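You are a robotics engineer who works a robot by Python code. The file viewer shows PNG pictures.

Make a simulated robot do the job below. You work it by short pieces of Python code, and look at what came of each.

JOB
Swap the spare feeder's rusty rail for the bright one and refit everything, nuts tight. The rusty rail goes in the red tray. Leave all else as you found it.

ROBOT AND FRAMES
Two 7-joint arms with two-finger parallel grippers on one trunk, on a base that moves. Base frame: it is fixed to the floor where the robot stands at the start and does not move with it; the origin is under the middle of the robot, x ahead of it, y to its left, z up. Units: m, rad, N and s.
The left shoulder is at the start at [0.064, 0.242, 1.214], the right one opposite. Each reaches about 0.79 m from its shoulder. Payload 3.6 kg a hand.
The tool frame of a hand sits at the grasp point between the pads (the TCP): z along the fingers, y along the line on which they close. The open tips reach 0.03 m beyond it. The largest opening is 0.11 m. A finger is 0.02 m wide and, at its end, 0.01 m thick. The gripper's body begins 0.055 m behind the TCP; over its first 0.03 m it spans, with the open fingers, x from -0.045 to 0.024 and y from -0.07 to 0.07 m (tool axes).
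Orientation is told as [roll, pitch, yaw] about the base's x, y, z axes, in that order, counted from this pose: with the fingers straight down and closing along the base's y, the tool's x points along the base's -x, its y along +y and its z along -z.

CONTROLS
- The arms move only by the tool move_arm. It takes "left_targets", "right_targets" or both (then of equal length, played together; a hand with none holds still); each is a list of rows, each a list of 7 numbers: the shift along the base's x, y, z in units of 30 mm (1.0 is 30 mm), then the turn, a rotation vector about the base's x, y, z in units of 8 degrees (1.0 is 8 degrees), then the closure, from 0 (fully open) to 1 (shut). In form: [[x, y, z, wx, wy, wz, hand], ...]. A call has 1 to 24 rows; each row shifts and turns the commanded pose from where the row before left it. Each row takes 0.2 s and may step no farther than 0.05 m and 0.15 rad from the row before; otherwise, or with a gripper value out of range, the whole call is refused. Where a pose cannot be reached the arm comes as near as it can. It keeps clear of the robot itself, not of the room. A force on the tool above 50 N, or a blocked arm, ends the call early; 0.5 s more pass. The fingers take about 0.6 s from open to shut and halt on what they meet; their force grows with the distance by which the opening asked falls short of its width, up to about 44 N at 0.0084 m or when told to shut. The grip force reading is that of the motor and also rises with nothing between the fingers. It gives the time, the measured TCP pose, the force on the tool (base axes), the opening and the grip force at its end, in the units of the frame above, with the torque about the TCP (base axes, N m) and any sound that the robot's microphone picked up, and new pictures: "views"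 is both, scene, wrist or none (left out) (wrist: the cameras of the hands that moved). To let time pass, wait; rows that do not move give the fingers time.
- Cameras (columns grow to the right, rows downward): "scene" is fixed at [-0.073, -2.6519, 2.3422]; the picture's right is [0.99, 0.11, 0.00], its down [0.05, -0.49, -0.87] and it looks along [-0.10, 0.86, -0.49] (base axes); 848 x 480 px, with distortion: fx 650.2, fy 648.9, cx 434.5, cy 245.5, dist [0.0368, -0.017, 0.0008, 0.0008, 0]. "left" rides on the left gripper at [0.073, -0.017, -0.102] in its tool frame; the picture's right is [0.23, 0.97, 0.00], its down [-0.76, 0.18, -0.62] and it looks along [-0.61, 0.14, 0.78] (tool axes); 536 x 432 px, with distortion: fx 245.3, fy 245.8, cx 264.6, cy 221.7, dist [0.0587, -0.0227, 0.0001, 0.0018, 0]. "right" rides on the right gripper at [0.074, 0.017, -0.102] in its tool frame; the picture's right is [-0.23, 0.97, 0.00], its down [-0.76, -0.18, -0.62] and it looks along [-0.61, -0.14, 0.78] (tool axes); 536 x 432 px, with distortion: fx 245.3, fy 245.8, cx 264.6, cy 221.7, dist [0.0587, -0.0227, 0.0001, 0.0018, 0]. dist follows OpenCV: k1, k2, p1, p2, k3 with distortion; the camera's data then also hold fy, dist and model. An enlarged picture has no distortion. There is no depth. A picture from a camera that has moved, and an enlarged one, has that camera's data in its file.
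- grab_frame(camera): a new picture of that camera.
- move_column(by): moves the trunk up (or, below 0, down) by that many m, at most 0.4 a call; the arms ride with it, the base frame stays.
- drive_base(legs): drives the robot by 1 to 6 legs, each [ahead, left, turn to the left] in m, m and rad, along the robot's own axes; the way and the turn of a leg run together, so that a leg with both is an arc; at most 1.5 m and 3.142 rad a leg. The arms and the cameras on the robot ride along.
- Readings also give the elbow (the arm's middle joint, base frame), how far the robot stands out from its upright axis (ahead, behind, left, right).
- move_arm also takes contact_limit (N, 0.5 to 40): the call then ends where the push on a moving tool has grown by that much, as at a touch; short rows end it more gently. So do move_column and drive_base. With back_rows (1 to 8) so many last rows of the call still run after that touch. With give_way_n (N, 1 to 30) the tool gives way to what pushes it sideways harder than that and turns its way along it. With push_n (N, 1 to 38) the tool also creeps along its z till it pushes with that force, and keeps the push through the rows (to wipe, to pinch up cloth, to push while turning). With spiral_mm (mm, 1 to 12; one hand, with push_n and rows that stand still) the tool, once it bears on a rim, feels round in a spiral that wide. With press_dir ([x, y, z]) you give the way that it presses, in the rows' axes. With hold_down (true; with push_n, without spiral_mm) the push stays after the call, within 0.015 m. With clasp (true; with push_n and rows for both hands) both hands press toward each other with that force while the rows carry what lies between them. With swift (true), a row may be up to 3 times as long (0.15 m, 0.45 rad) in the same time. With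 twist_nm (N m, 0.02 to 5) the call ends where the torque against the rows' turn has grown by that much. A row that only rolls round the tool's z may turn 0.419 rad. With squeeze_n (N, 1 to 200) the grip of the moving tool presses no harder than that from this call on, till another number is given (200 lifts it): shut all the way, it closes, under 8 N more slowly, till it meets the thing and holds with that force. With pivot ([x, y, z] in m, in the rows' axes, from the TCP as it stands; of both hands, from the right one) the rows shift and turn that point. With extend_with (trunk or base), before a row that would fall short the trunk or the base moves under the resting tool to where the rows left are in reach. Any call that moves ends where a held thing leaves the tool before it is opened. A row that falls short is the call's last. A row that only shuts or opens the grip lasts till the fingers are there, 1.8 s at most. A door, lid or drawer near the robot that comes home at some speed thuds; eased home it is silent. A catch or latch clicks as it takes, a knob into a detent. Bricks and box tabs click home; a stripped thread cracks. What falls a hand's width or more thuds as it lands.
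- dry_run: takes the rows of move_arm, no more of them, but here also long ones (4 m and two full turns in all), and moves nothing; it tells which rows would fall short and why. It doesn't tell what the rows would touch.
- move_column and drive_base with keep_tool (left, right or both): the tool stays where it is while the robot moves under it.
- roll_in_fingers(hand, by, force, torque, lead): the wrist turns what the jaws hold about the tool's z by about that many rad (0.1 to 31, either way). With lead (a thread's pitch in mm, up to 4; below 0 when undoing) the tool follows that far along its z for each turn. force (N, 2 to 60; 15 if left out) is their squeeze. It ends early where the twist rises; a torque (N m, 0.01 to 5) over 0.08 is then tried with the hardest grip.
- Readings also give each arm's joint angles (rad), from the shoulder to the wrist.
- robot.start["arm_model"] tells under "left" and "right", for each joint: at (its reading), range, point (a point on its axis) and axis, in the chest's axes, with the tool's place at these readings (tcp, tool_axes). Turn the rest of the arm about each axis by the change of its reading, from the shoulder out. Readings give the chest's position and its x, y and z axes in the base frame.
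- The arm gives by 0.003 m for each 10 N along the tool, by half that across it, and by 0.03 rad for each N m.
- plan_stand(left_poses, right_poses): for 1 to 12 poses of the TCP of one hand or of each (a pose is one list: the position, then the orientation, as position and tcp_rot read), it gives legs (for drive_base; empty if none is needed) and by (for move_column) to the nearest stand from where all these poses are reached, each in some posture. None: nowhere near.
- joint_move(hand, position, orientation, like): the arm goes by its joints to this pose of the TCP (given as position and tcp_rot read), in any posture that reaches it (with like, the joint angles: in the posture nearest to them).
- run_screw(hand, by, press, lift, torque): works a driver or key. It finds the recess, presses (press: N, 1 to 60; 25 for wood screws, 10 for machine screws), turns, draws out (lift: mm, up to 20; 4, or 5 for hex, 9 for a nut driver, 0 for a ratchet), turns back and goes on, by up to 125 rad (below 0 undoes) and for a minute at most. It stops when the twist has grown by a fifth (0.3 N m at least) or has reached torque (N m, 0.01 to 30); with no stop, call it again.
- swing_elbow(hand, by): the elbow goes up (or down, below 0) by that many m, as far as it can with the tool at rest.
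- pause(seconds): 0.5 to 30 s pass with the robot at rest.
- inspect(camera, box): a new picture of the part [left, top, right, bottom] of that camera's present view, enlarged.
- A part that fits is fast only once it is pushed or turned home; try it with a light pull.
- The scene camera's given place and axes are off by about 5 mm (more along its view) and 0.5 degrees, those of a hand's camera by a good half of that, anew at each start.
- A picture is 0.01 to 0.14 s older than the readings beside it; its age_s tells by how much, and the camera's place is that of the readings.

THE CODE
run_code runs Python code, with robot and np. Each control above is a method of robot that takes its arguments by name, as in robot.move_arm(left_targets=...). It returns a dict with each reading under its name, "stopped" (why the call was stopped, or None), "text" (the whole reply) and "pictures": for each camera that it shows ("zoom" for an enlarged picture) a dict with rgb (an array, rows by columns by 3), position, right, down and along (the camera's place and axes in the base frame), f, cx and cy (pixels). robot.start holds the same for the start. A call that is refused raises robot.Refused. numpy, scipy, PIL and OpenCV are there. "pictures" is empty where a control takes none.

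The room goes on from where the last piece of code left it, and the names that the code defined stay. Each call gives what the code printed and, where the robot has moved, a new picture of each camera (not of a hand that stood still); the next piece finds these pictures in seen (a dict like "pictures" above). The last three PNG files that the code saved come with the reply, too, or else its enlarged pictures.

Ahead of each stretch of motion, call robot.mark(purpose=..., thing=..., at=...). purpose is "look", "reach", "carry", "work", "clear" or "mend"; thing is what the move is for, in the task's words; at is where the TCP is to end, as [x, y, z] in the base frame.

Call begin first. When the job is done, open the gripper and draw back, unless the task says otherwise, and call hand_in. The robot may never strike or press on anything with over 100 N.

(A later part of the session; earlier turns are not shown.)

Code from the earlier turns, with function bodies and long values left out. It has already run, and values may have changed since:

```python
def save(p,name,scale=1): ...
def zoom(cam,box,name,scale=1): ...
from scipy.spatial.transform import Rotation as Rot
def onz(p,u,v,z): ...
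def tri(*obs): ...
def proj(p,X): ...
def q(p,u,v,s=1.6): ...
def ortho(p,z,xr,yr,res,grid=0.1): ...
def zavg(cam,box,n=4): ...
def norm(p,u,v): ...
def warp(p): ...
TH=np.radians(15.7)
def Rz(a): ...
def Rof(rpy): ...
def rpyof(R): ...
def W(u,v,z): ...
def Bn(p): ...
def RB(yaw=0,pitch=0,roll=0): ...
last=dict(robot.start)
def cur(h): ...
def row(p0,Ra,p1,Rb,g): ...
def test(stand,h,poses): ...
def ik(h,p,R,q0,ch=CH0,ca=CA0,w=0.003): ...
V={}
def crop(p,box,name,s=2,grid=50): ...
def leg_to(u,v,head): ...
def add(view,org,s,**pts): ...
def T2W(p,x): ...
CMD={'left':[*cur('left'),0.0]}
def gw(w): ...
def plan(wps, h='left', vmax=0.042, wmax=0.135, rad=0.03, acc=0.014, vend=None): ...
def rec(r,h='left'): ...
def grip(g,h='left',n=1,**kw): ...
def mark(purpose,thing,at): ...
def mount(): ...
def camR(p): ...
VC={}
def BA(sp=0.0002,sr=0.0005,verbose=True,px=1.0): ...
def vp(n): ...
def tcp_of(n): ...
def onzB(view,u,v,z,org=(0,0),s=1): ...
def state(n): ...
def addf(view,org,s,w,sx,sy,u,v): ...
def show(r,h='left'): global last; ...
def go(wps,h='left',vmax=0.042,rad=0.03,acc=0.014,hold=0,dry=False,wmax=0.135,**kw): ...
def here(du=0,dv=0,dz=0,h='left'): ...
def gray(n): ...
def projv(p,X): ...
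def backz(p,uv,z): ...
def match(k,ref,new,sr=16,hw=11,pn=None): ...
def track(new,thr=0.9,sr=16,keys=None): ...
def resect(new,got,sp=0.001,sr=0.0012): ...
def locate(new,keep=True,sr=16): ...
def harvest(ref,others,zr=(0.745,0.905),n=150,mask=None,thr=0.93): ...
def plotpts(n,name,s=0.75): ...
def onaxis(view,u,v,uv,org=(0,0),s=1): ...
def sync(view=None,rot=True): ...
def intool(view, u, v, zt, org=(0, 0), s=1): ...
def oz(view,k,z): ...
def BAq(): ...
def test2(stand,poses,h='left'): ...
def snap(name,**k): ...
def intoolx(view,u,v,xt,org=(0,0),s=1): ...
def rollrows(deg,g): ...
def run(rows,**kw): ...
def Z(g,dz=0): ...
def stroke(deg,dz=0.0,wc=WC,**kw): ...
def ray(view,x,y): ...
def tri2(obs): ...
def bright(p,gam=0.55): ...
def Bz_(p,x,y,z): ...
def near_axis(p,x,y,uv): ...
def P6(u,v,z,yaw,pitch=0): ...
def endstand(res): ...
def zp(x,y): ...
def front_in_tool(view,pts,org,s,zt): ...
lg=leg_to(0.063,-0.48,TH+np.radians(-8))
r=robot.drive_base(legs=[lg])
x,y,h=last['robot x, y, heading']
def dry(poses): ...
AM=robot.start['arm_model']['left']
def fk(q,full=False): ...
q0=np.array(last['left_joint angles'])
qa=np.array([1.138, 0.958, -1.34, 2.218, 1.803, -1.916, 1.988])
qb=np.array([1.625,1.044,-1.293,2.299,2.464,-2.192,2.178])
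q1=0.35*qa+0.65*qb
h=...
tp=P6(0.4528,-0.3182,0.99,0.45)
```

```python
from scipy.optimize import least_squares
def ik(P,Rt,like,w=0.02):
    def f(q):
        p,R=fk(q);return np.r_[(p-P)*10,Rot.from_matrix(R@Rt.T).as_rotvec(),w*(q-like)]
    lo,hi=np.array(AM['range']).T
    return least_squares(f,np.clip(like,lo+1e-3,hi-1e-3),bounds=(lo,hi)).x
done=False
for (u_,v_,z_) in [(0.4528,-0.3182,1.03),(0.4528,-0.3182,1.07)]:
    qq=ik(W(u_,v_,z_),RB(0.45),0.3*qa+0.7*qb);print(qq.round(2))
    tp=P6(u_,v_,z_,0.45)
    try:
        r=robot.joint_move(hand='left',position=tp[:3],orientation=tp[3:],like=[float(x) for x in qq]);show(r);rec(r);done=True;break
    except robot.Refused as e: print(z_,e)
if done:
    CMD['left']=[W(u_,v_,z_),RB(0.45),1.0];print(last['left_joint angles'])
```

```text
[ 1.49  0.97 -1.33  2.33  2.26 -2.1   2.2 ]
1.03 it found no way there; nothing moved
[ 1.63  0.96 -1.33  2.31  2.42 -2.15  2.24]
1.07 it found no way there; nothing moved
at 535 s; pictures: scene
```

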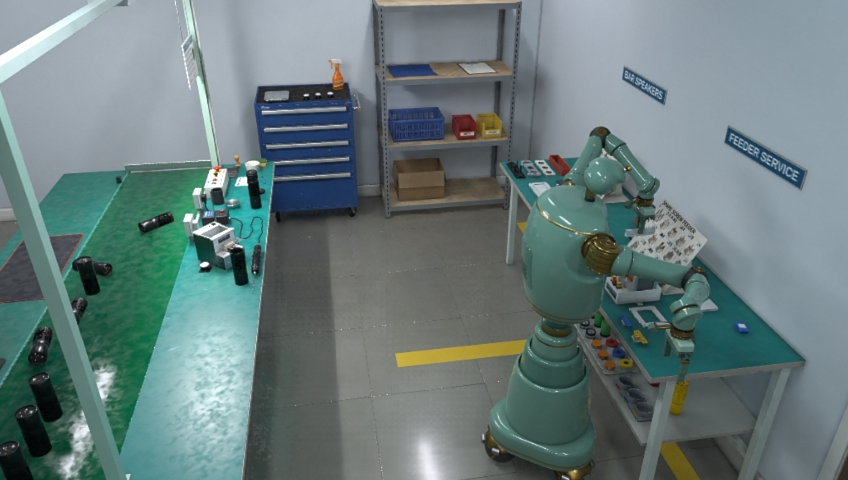

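```python
def pathinfo(qa_,qb_):
    Pa,_=fk(qa_);Pb,_=fk(qb_);dev=0;tilt=0;zmin=9
    for t in np.linspace(0,1,21):
        P,Rt=fk(qa_+(qb_-qa_)*t);d=Pb-Pa;s_=np.clip((P-Pa)@d/(d@d),0,1)
        dev=max(dev,np.linalg.norm(P-Pa-s_*d));tilt=max(tilt,np.degrees(np.arccos(-Rt[2,2])));zmin=min(zmin,P[2])
    return round(dev,3),round(tilt,1),round(zmin,3)
cands=[]
for (u_,v_,z_,yw_) in [(0.45,-0.25,1.05,5),(0.45,-0.21,1.05,10),(0.45,-0.17,1.05,10),(0.44,-0.14,1.05,10)]:
    for lk in ([1.6,1.2,-1.3,2.3,2.3,-2.0,2.1],[2.0,1.2,-1.8,2.3,2.3,-1.8,2.0],[1.0,1.3,-0.8,2.3,2.3,-1.9,2.0]):
        qq=ik(W(u_,v_,z_),RB(yw_),np.array(lk));cands.append((u_,v_,z_,yw_,qq));print(u_,v_,z_,qq.round(2),pathinfo(q0,qq))
```

```text
code114:5: RuntimeWarning: invalid value encountered in arccos
  dev=max(dev,np.linalg.norm(P-Pa-s_*d));tilt=max(tilt,np.degrees(np.arccos(-Rt[2,2])));zmin=min(zmin,P[2])
0.45 -0.25 1.05 [ 1.57  1.23 -1.35  2.36  2.32 -2.07  2.05] (np.float64(0.109), np.float64(10.1), np.float64(1.043))
0.45 -0.25 1.05 [ 1.99  1.22 -1.81  2.36  2.26 -1.85  1.93] (np.float64(0.113), np.float64(15.4), np.float64(1.041))
0.45 -0.25 1.05 [ 1.26  1.18 -0.99  2.36  2.41 -2.28  2.18] (np.float64(0.105), np.float64(7.6), np.float64(1.044))
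0.45 -0.21 1.05 [ 1.56  1.36 -1.33  2.35  2.32 -2.05  1.98] (np.float64(0.085), np.float64(6.9), np.float64(1.047))
0.45 -0.21 1.05 [ 2.    1.36 -1.82  2.35  2.27 -1.91  1.9 ] (np.float64(0.092), np.float64(11.6), np.float64(1.043))
0.45 -0.21 1.05 [ 1.15  1.32 -0.88  2.35  2.38 -2.22  2.08] (np.float64(0.076), np.float64(4.2), np.float64(1.049))
0.45 -0.17 1.05 [ 1.55  1.49 -1.33  2.32  2.3  -2.03  1.81] (np.float64(0.068), np.float64(5.8), np.float64(1.049))
0.45 -0.17 1.05 [ 2.01  1.49 -1.8   2.32  2.29 -1.97  1.78] (np.float64(0.078), np.float64(8.1), np.float64(1.046))
0.45 -0.17 1.05 [ 1.03  1.46 -0.79  2.32  2.33 -2.12  1.86] (np.float64(0.054), np.float64(4.7), np.float64(1.05))
0.44 -0.14 1.05 [ 1.56  1.6  -1.35  2.32  2.3  -2.    1.69] (np.float64(0.062), np.float64(7.0), np.float64(1.05))
0.44 -0.14 1.05 [ 2.01  1.6  -1.79  2.32  2.3  -2.02  1.7 ] (np.float64(0.071), np.float64(7.8), np.float64(1.048))
0.44 -0.14 1.05 [ 1.01  1.61 -0.81  2.32  2.29 -1.97  1.67] (np.float64(0.052), np.float64(5.9), np.float64(1.05))
at 535 s; pictures: none, as the robot has not moved
```

```python
done=False
for i in (2,5,8):
    u_,v_,z_,yw_,qq=cands[i];tp=P6(u_,v_,z_,yw_)
    try:
        r=robot.joint_move(hand='left',position=tp[:3],orientation=tp[3:],like=[float(x) for x in qq]);show(r);rec(r);done=True;break
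    except robot.Refused as e: print(i,e)
if done:
    CMD['left']=[W(u_,v_,z_),RB(yw_),1.0];print(i,last['left_joint angles'])
    print(dry([(0.453,-0.318,0.92,0.4),(0.453,-0.318,0.85,0.4),(0.453,-0.318,0.92,0.4),(0.355,-0.5185,0.85,0.3),(0.355,-0.5185,0.785,0.3),(0.42,-0.318,0.89,0.3),(0.344,-0.63,0.85,0.3),(0.344,-0.63,0.795,0.3),(0.40,-0.318,0.89,0.3),(0.415,-0.094,0.785,-40),(0.42,-0.346,0.89,10),(0.42,-0.346,0.89,-97),(0.36,-0.094,0.785,-90),(0.42,-0.29,0.89,-82),(0.42,-0.29,0.89,-189),(0.50,-0.083,0.835,-89),(0.449,-0.317,0.97,-89),(0.59,-0.557,0.81,-89),(0.47,-0.545,0.78,0)]))
```

```text
t 538.8 stop None uvz [ 0.4494 -0.2493  1.0498] rpy [0.06 0.06 4.93] F [-0.3  0.1 -2.4] T [ 0.02  0.   -0.05] w 0.01 g 43.6
2 [1.306, 1.187, -1.028, 2.363, 2.412, -2.258, 2.166]
every row is in reach
at 539 s; pictures: scene, left
```

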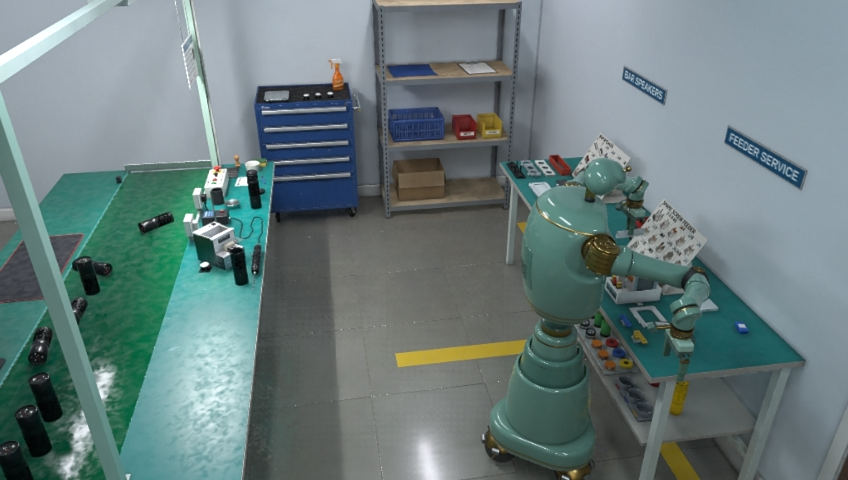

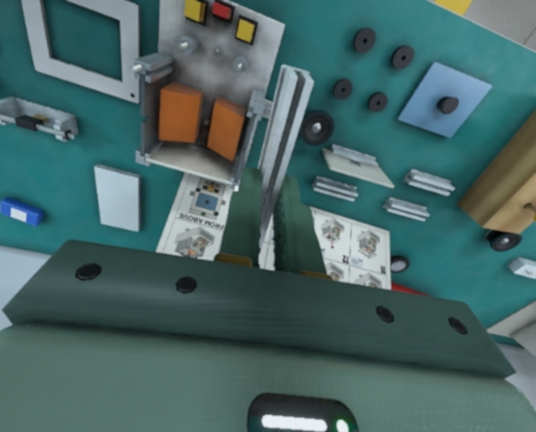

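```python
r=go([((0.4529,-0.3182,0.975),RB(0.43),None),((0.4529,-0.3182,0.915),None,None)],vmax=0.03,rad=0.03)
r=go([((0.4529,-0.3182,0.886),None,None)],vmax=0.008,acc=0.004,hold=3)
snap('t8');locate('t8');crop(V['t8'],(600,0,1600,1100),'a.png',1.0,100)
```

```text
t 540.5 stop None uvz [ 0.4527 -0.3187  0.9151] rpy [0.23 0.   0.57] F [-0.7 -1.3 -1.8] T [0.01 0.01 0.01] w 0.01 g 44.2
t 542.1 stop None uvz [ 0.4522 -0.3178  0.8857] rpy [0.23 0.   0.57] F [ 0.3 -0.2 -1.6] T [0.02 0.02 0.  ] w 0.01 g 44.2
t8 n 21 / 25 rms 0.68 corr [ 0.8  0.5 -1.  -1.3 -0.7  1.3]
t8 tcp [ 0.4538 -0.3181  0.8864] rpy [ 0.18 -0.01  0.61] tip [ 0.4538 -0.318   0.858 ] cmd [ 0.4529 -0.3182  0.886 ] [0.   0.   0.43]
at 542 s; pictures: scene, left, a.png
```

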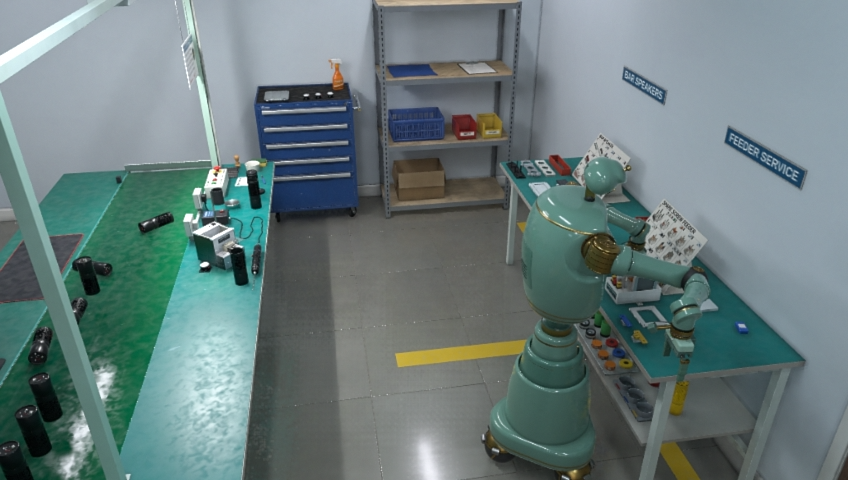

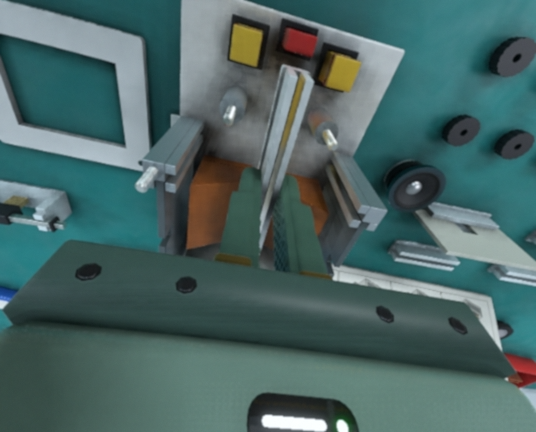

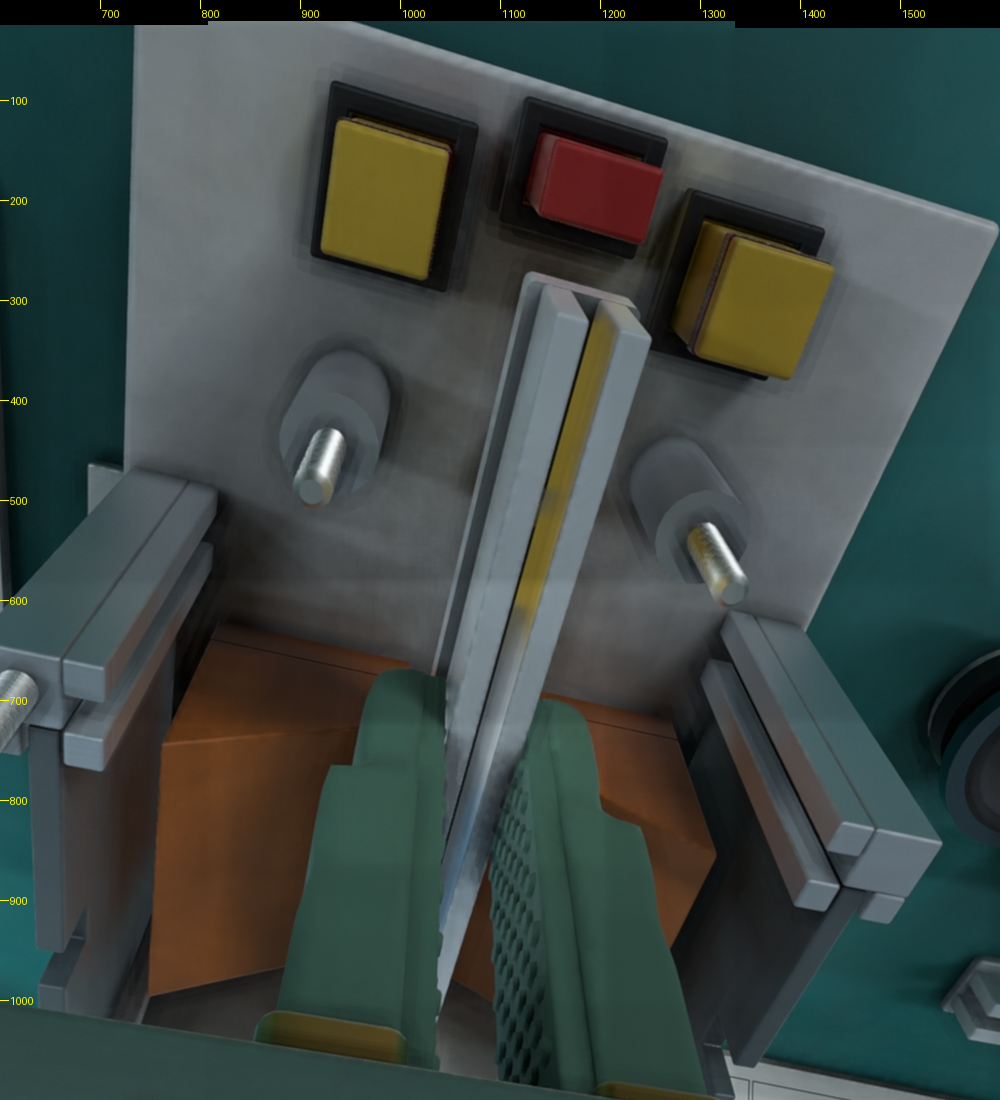

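```python
r=go([((0.4525,-0.3183,0.876),RB(0.36),None),((0.4525,-0.3183,0.849),None,None)],vmax=0.004,acc=0.002,rad=0.004,contact_limit=8,hold=2)
snap('t9');locate('t9');crop(V['t9'],(600,0,1600,1100),'a.png',1.0,100)
```

```text
t 545.2 stop stopped in row 13 (left hand): the force on the tool changed by as much as was asked; the commanded pose now lies on the row's line, as far along as the tool got uvz [ 0.4536 -0.3186  0.8508] rpy [0.34 0.   0.57] F [ 0.3 -0.2 -0.7] T [-0.01 -0.06 -0.03] w 0.01 g 44.5
    stopped in row 13 (left hand): the force on the tool changed by as much as was asked; the commanded pose now lies on the row's line, as far along as the tool got
t9 n 17 / 21 rms 0.89 corr [ 0.5 -0.6  0.3 -0.3  0.8 -1.8]
t9 tcp [ 0.453  -0.3188  0.8523] rpy [ 0.23 -0.03  0.58] tip [ 0.4531 -0.3187  0.8239] cmd [ 0.4525 -0.3183  0.8508] [0.   0.   0.36]
at 545 s; pictures: scene, left, a.png
```

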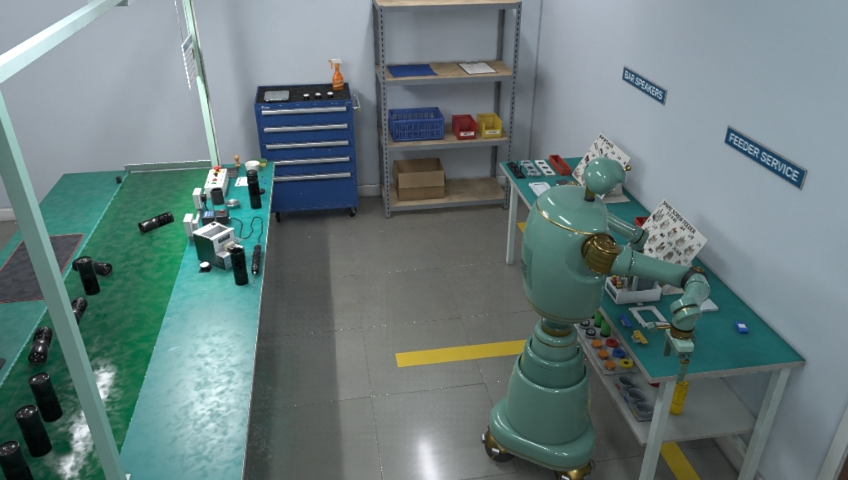

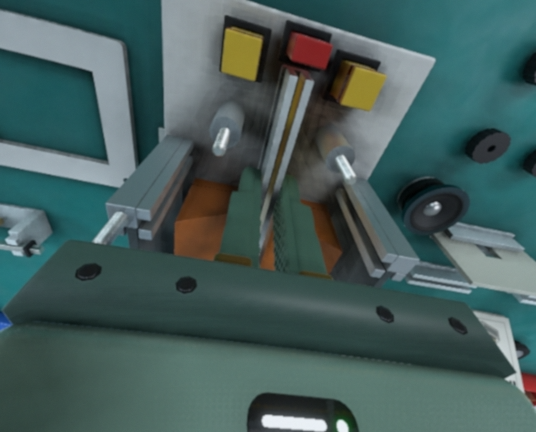

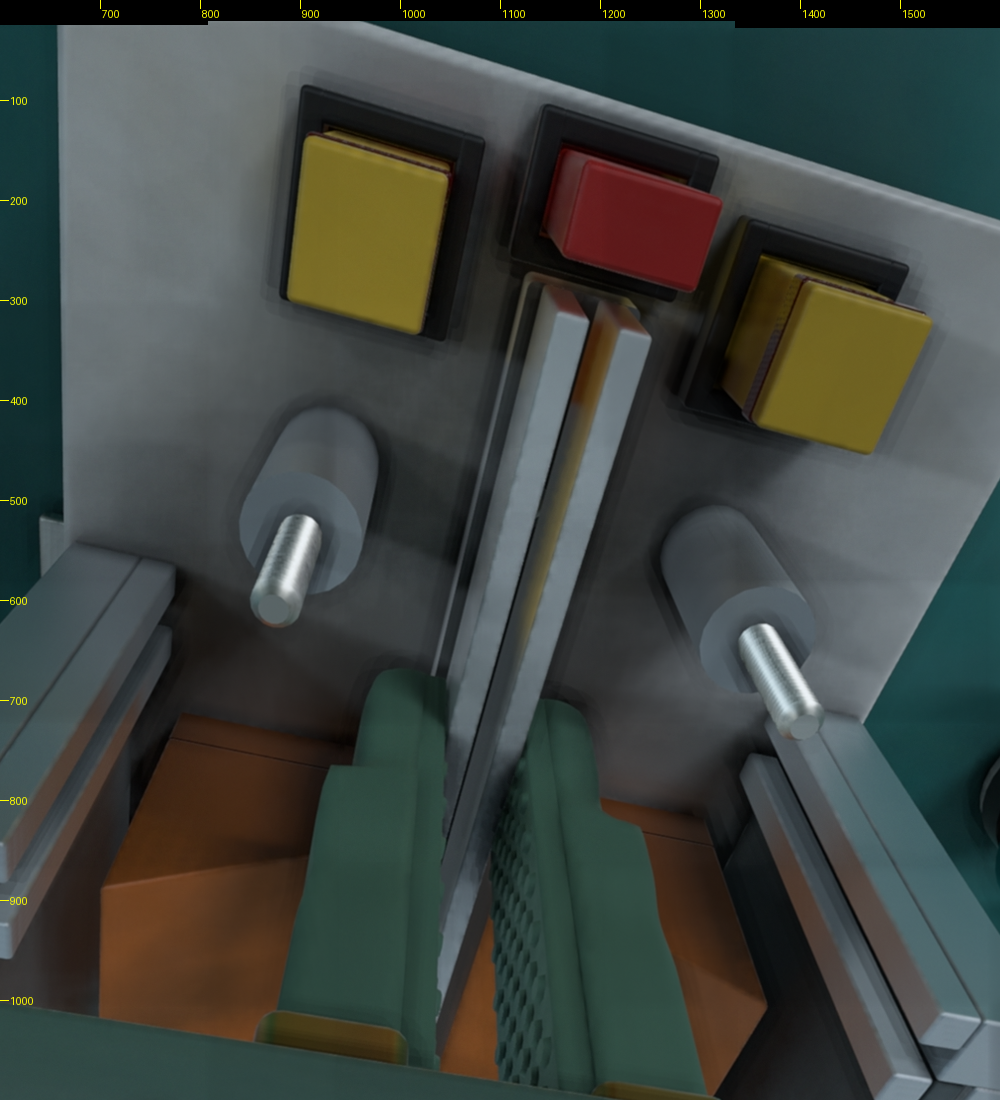

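```python
mark('work','bright rail',(0.4529,-0.3183,0.8515))
r=robot.move_arm(left_targets=Z(1.0)*6,push_n=16,views='wrist');show(r);rec(r)
snap('t10');locate('t10')
```

```text
t 546.5 stop None uvz [ 0.4536 -0.3186  0.8508] rpy [0.23 0.   0.57] F [-0.6  2.9 14.6] T [0.02 0.31 0.02] w 0.01 g 44.3
t10 n 17 / 21 rms 0.9 corr [ 0.4 -0.5  0.3 -0.4  0.8 -1.8]
t10 tcp [ 0.4531 -0.3188  0.8522] rpy [ 0.13 -0.04  0.57] tip [ 0.4531 -0.3187  0.8238] cmd [ 0.4525 -0.3183  0.8508] [0.   0.   0.36]
at 547 s; pictures: scene, 1627_zoom.png, 1628_zoom.png, 1629_zoom.png
```

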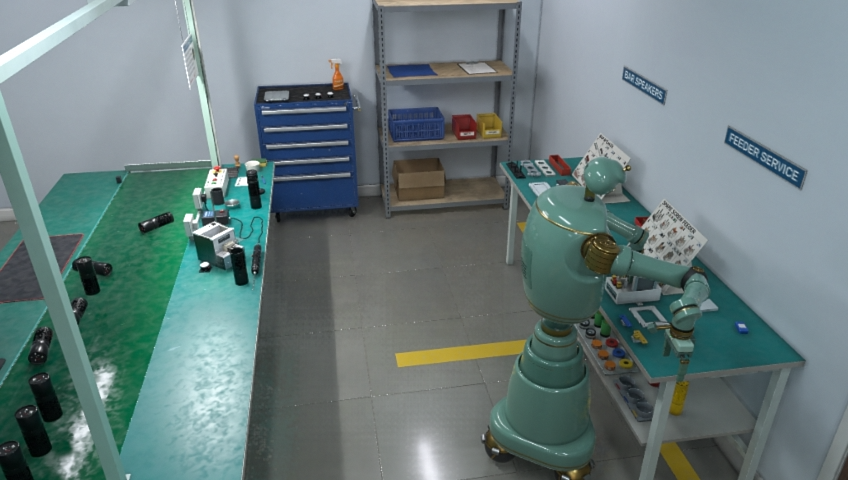

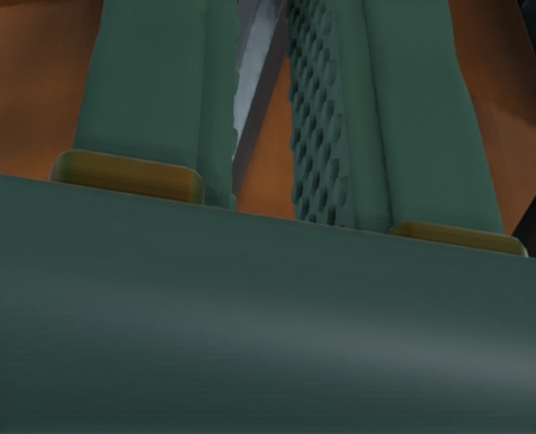

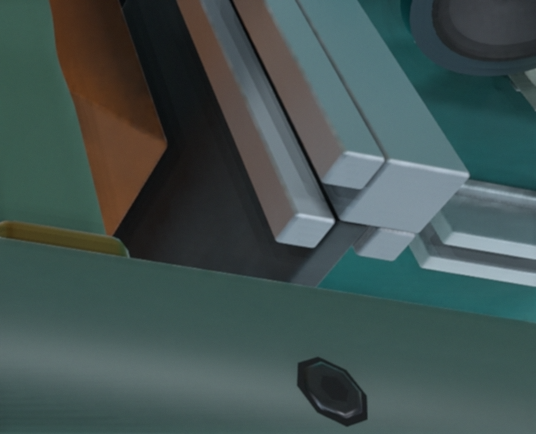

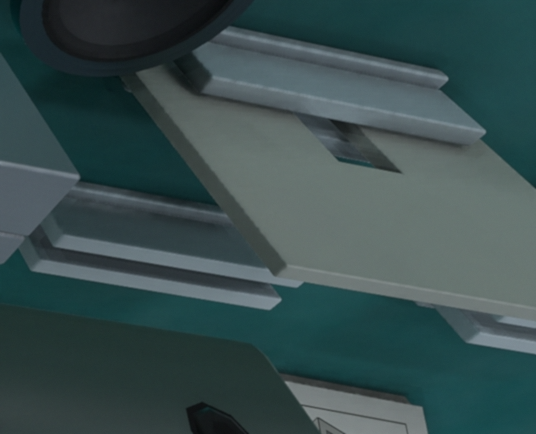

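```python
CMD['left']=[W(0.4528,-0.3185,0.8515),RB(0.42),1.0]
mark('clear','bright rail',(0.4528,-0.3185,0.888))
grip(gw(0.027),n=2)
r=go([((0.4525,-0.3188,0.889),None,None)],vmax=0.02)
snap('t11');locate('t11');crop(V['t11'],(600,200,1600,1100),'a.png',1.2,100)
```

```text
t 547.8 stop None uvz [ 0.4539 -0.3192  0.8518] rpy [0.34 0.   0.57] F [ 0.3  1.3 -0.3] T [0.03 0.01 0.01] w 0.0265 g 0.1
t 548.7 stop None uvz [ 0.4517 -0.3185  0.8844] rpy [0.34 0.   0.57] F [ 0.8  0.4 -0.1] T [-0.03 -0.02 -0.01] w 0.0265 g 0.1
t11 n 22 / 25 rms 0.72 corr [-0.3 -0.1 -0.1 -0.9 -0.6  0.5]
t11 tcp [ 0.4523 -0.3186  0.8843] rpy [ 0.21 -0.05  0.59] tip [ 0.4524 -0.3185  0.8559] cmd [ 0.4525 -0.3188  0.889 ] [0.   0.   0.42]
at 549 s; pictures: scene, left, a.png
```

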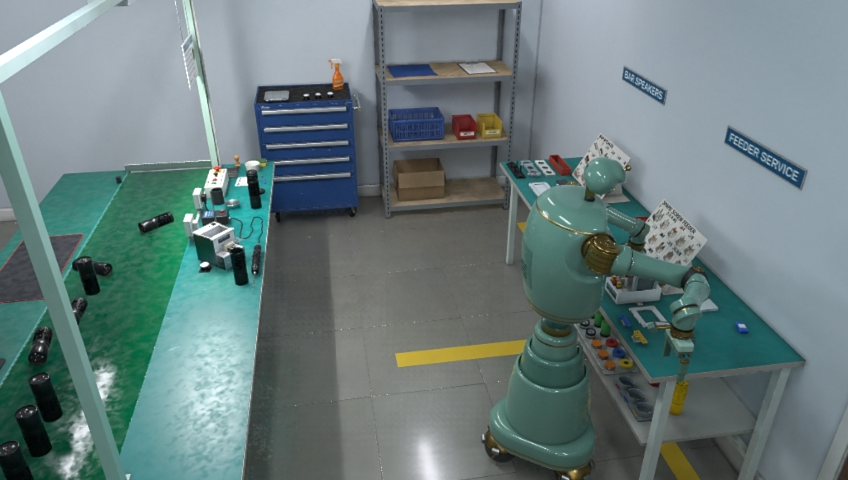

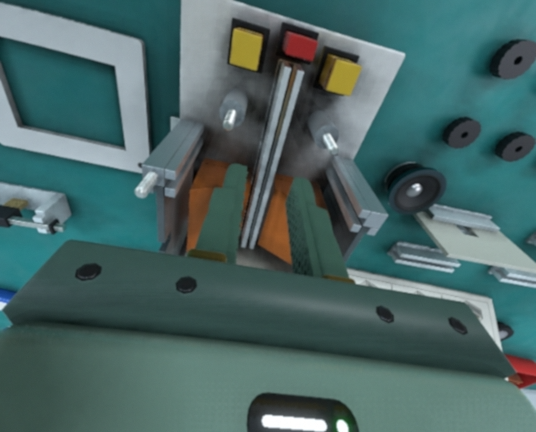

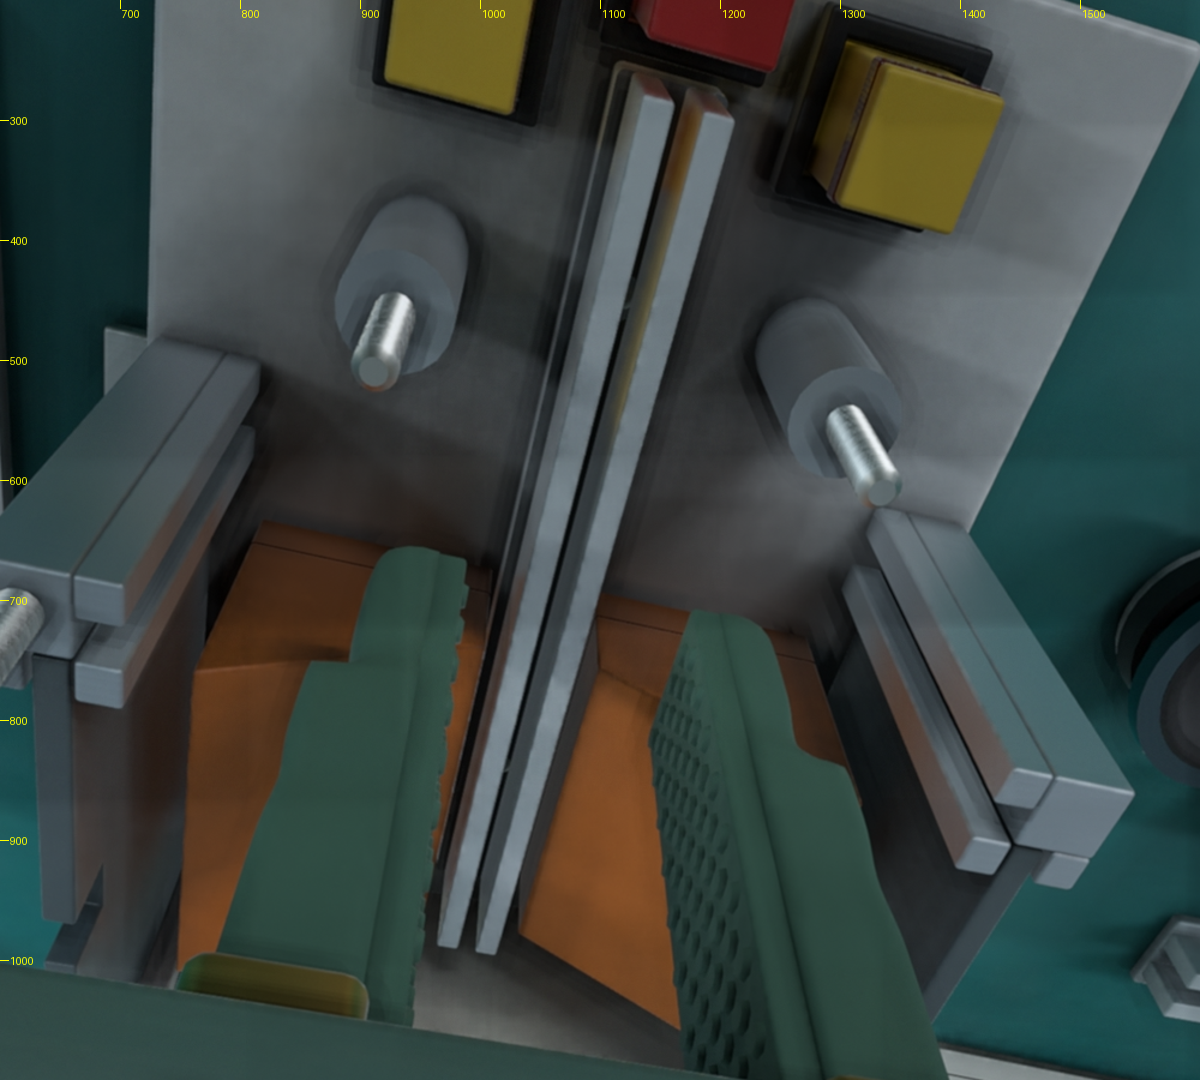

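```python
for nm,(x,y) in dict(FR=(641,95),FL=(734,118),RR=(438,947),RL=(496,955)).items(): print(nm,onzB('t11',x,y,0.84,(600,200),1.2))
mark('reach','blue shim',(0.355,-0.5185,0.7858))
r=go([((0.44,-0.3188,0.925),None,gw(0.03)),((0.385,-0.39,0.925),None,gw(0.05)),((0.355,-0.5183,0.86),RB(0.25),gw(0.093)),((0.355,-0.5183,0.815),None,None)],vmax=0.035,rad=0.03,hold=3)
snap('t12');locate('t12');crop(V['t12'],(500,300,1700,1100),'a.png',1,100)
```

```text
FR [ 0.3942 -0.3246  0.84  ]
FL [ 0.3938 -0.3143  0.84  ]
RR [ 0.5228 -0.3228  0.84  ]
RL [ 0.5223 -0.3127  0.84  ]
t 551.6 stop None uvz [ 0.3542 -0.517   0.8098] rpy [ 0.34 -0.    0.11] F [0.2 0.6 1.5] T [0. 0. 0.] w 0.0927 g 0.2
t12 n 1 / 2 rms 0.64 corr [ 0.1 -1.5 -0.7 -0.6 -0.7  0.2]
t12 tcp [ 0.3532 -0.5197  0.8105] rpy [ 0.41 -0.04  0.29] tip [ 0.3532 -0.5195  0.7821] cmd [ 0.355  -0.5183  0.815 ] [0.   0.   0.25]
at 552 s; pictures: scene, left, a.png
```

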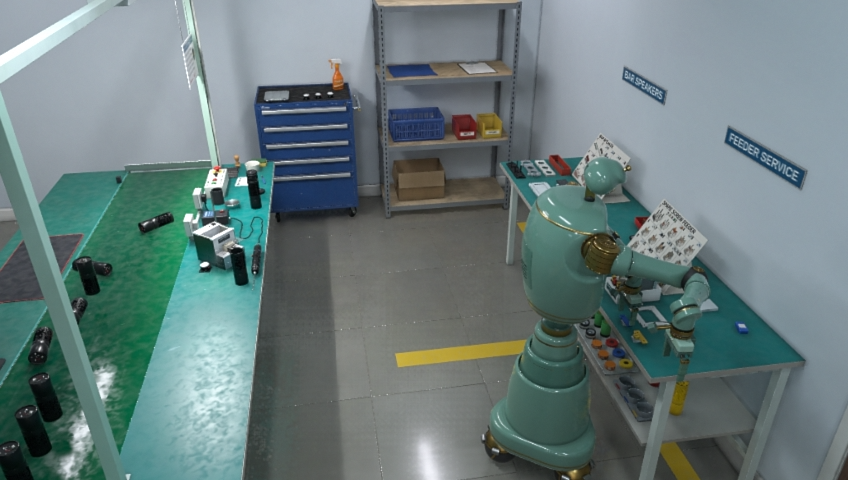

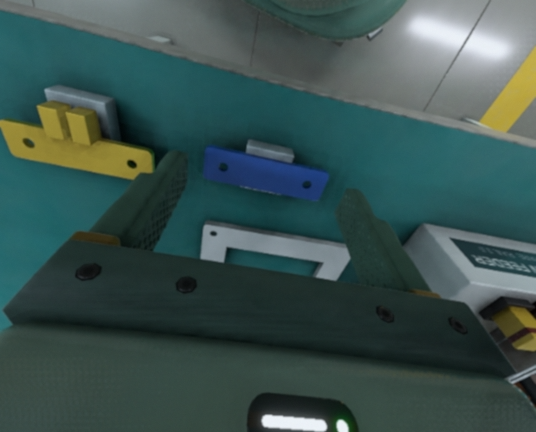

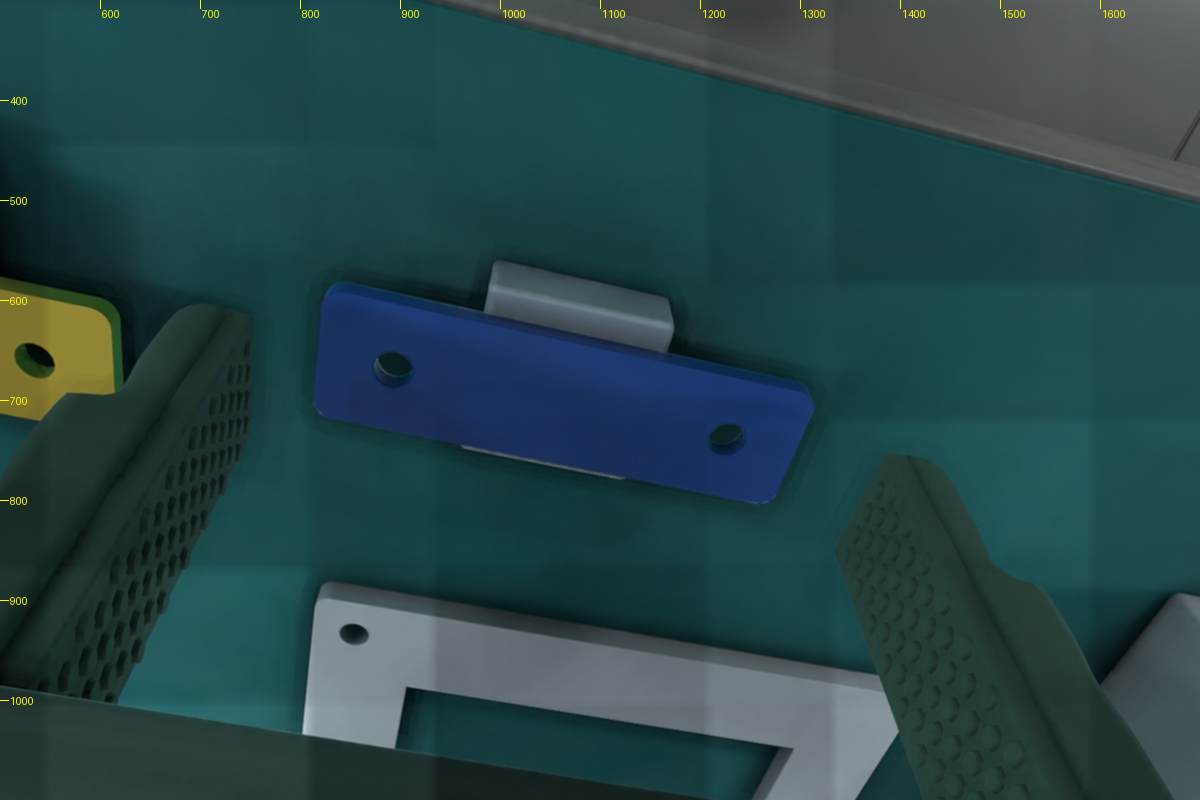

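```python
VC.pop('t12',None);state('t12');state('shim_down')
def rel_target(vnow,pnow,vref,pref,z):
    a=np.mean([onzB(vnow,x,y,z) for x,y in pnow],0);b=np.mean([onzB(vref,x,y,z) for x,y in pref],0)
    A_=[onzB(vnow,x,y,z) for x,y in pnow];B_=[onzB(vref,x,y,z) for x,y in pref]
    print('now',A_,'ref',B_)
    return Bn(tcp_of(vref)[0])+(a-b)
tg=rel_target('t12',[(893,669),(1227,739)],'shim_down',[(874,738),(1253,815)],0.7665);print(tg)
sync('t12');print(here())
r=go([((tg[0],tg[1],0.80),RB(0.33),None),((tg[0],tg[1],0.7858),None,None)],vmax=0.008,acc=0.004,rad=0.005,hold=3)
snap('t13');state('t13');crop(V['t13'],(700,500,1500,1000),'a.png',1.5,50)
```

```text
t12 tcp [ 0.3535 -0.5182  0.8111] rpy [ 0.46 -0.01  0.28] tip [ 0.3535 -0.5179  0.7827] cmd [ 0.355  -0.5183  0.815 ] [0.   0.   0.25]
shim_down tcp [ 0.3549 -0.5183  0.7855] rpy [-0.08 -0.07  0.34] tip [ 0.3549 -0.5183  0.7571] cmd [ 0.355  -0.5183  0.815 ] [0.   0.   0.25]
now [array([ 0.3559, -0.5463,  0.7665]), array([ 0.3557, -0.4897,  0.7665])] ref [array([ 0.3553, -0.5463,  0.7665]), array([ 0.355 , -0.4904,  0.7665])]
[ 0.3555 -0.5179  0.7855]
[ 0.3535 -0.5182  0.8111]
t 553.3 stop None uvz [ 0.3559 -0.5179  0.7853] rpy [0.   0.17 0.17] F [-1.4  0.2 -0.7] T [0.02 0.01 0.  ] w 0.0927 g 0.1
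t13 tcp [ 0.3568 -0.5185  0.7851] rpy [-0.01  0.18  0.26] tip [ 0.3567 -0.5185  0.7567] cmd [ 0.3555 -0.5179  0.7858] [0.   0.   0.33]
at 553 s; pictures: scene, left, a.png
```

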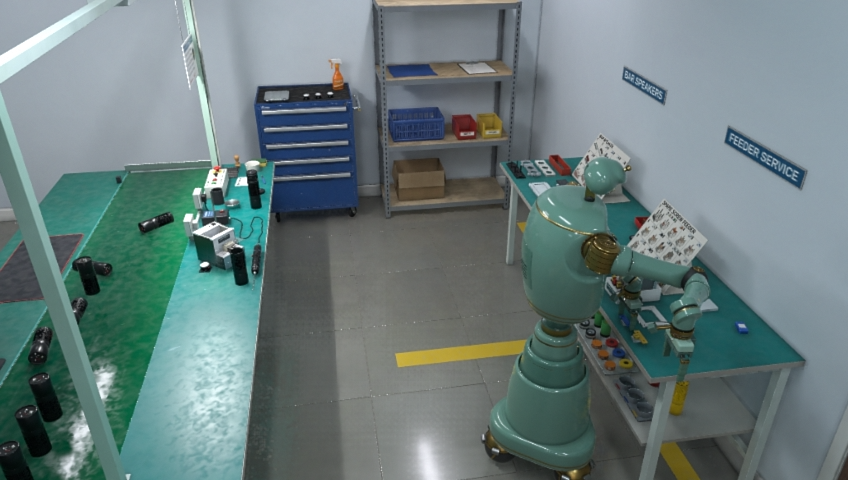

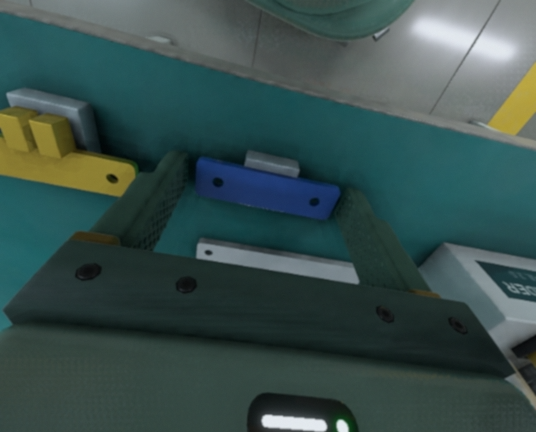

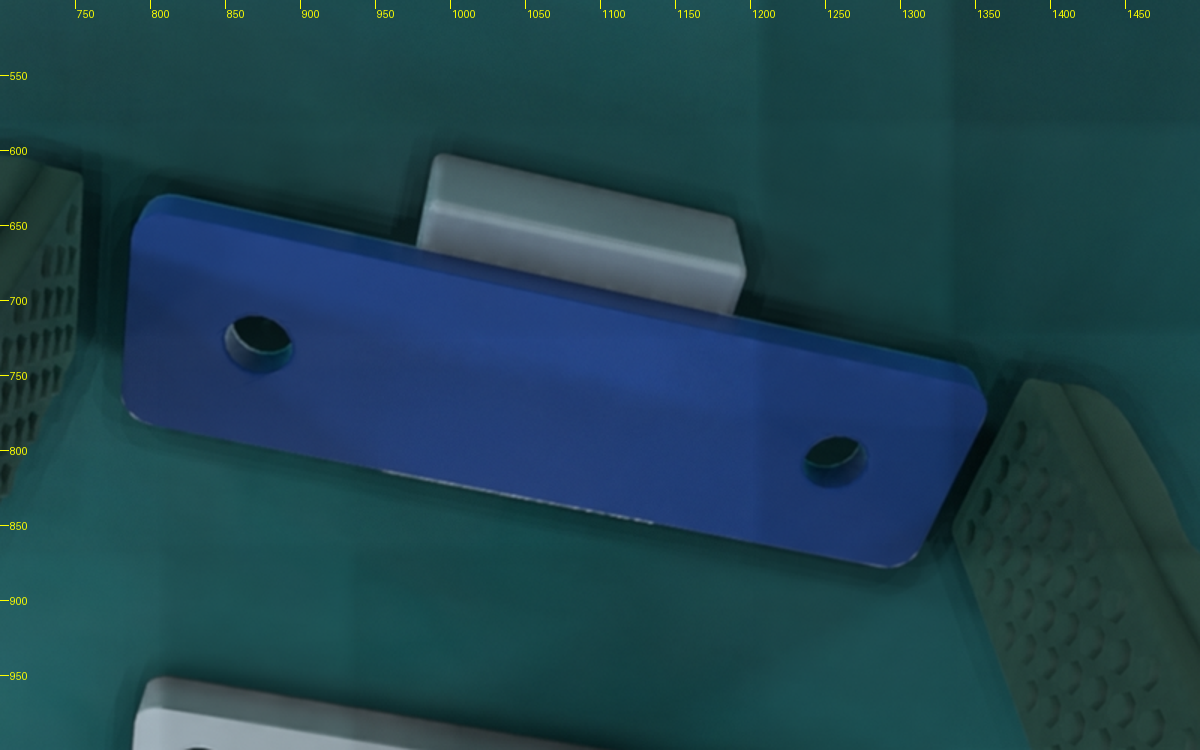

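```python
grip(1.0,n=2,squeeze_n=25)
mark('carry','blue shim',(0.4222,-0.3185,0.8642))
h0=here()
r=go([((h0[0],h0[1]+0.003,0.86),None,None),((0.385,-0.36,0.915),None,None),((0.4215,-0.3185,0.912),RB(0.4,-0.1),None),((0.4222,-0.3185,0.90),None,None)],vmax=0.03,rad=0.03)
r=go([((0.4222,-0.3185,0.888),None,None)],vmax=0.006,acc=0.003,hold=3)
snap('t14');locate('t14');crop(V['t14'],(700,500,1500,1000),'a.png',1.5,50);crop(V['shim_up'],(700,500,1500,1000),'b.png',1.5,50);crop(V['shim_grip'],(700,500,1500,1000),'c.png',1.5,50)
```

```text
t 554.5 stop None uvz [ 0.356  -0.5183  0.7855] rpy [-0.11  0.23  0.17] F [-0.3 -0.3  1.7] T [-0.01  0.03  0.02] w 0.0789 g 21.6
t 557.3 stop None uvz [ 0.422  -0.3186  0.8976] rpy [-0.23 -0.06  0.23] F [ 0.1 -1.   0.1] T [ 0.02 -0.01 -0.04] w 0.0789 g 21.5
t 558.8 stop None uvz [ 0.4232 -0.3194  0.8867] rpy [-0.23 -0.06  0.23] F [-0.1 -1.   0.1] T [0.   0.   0.02] w 0.0789 g 21.9
t14 n 22 / 28 rms 0.87 corr [ 0.6 -0.7  0.7  0.1  0.1  1.2]
t14 tcp [ 0.4227 -0.3198  0.8869] rpy [-0.29  0.04  0.26] tip [ 0.4226 -0.32    0.8585] cmd [ 0.4222 -0.3185  0.888 ] [ 0.  -0.1  0.4]
at 559 s; pictures: scene, left, a.png, b.png, c.png
```

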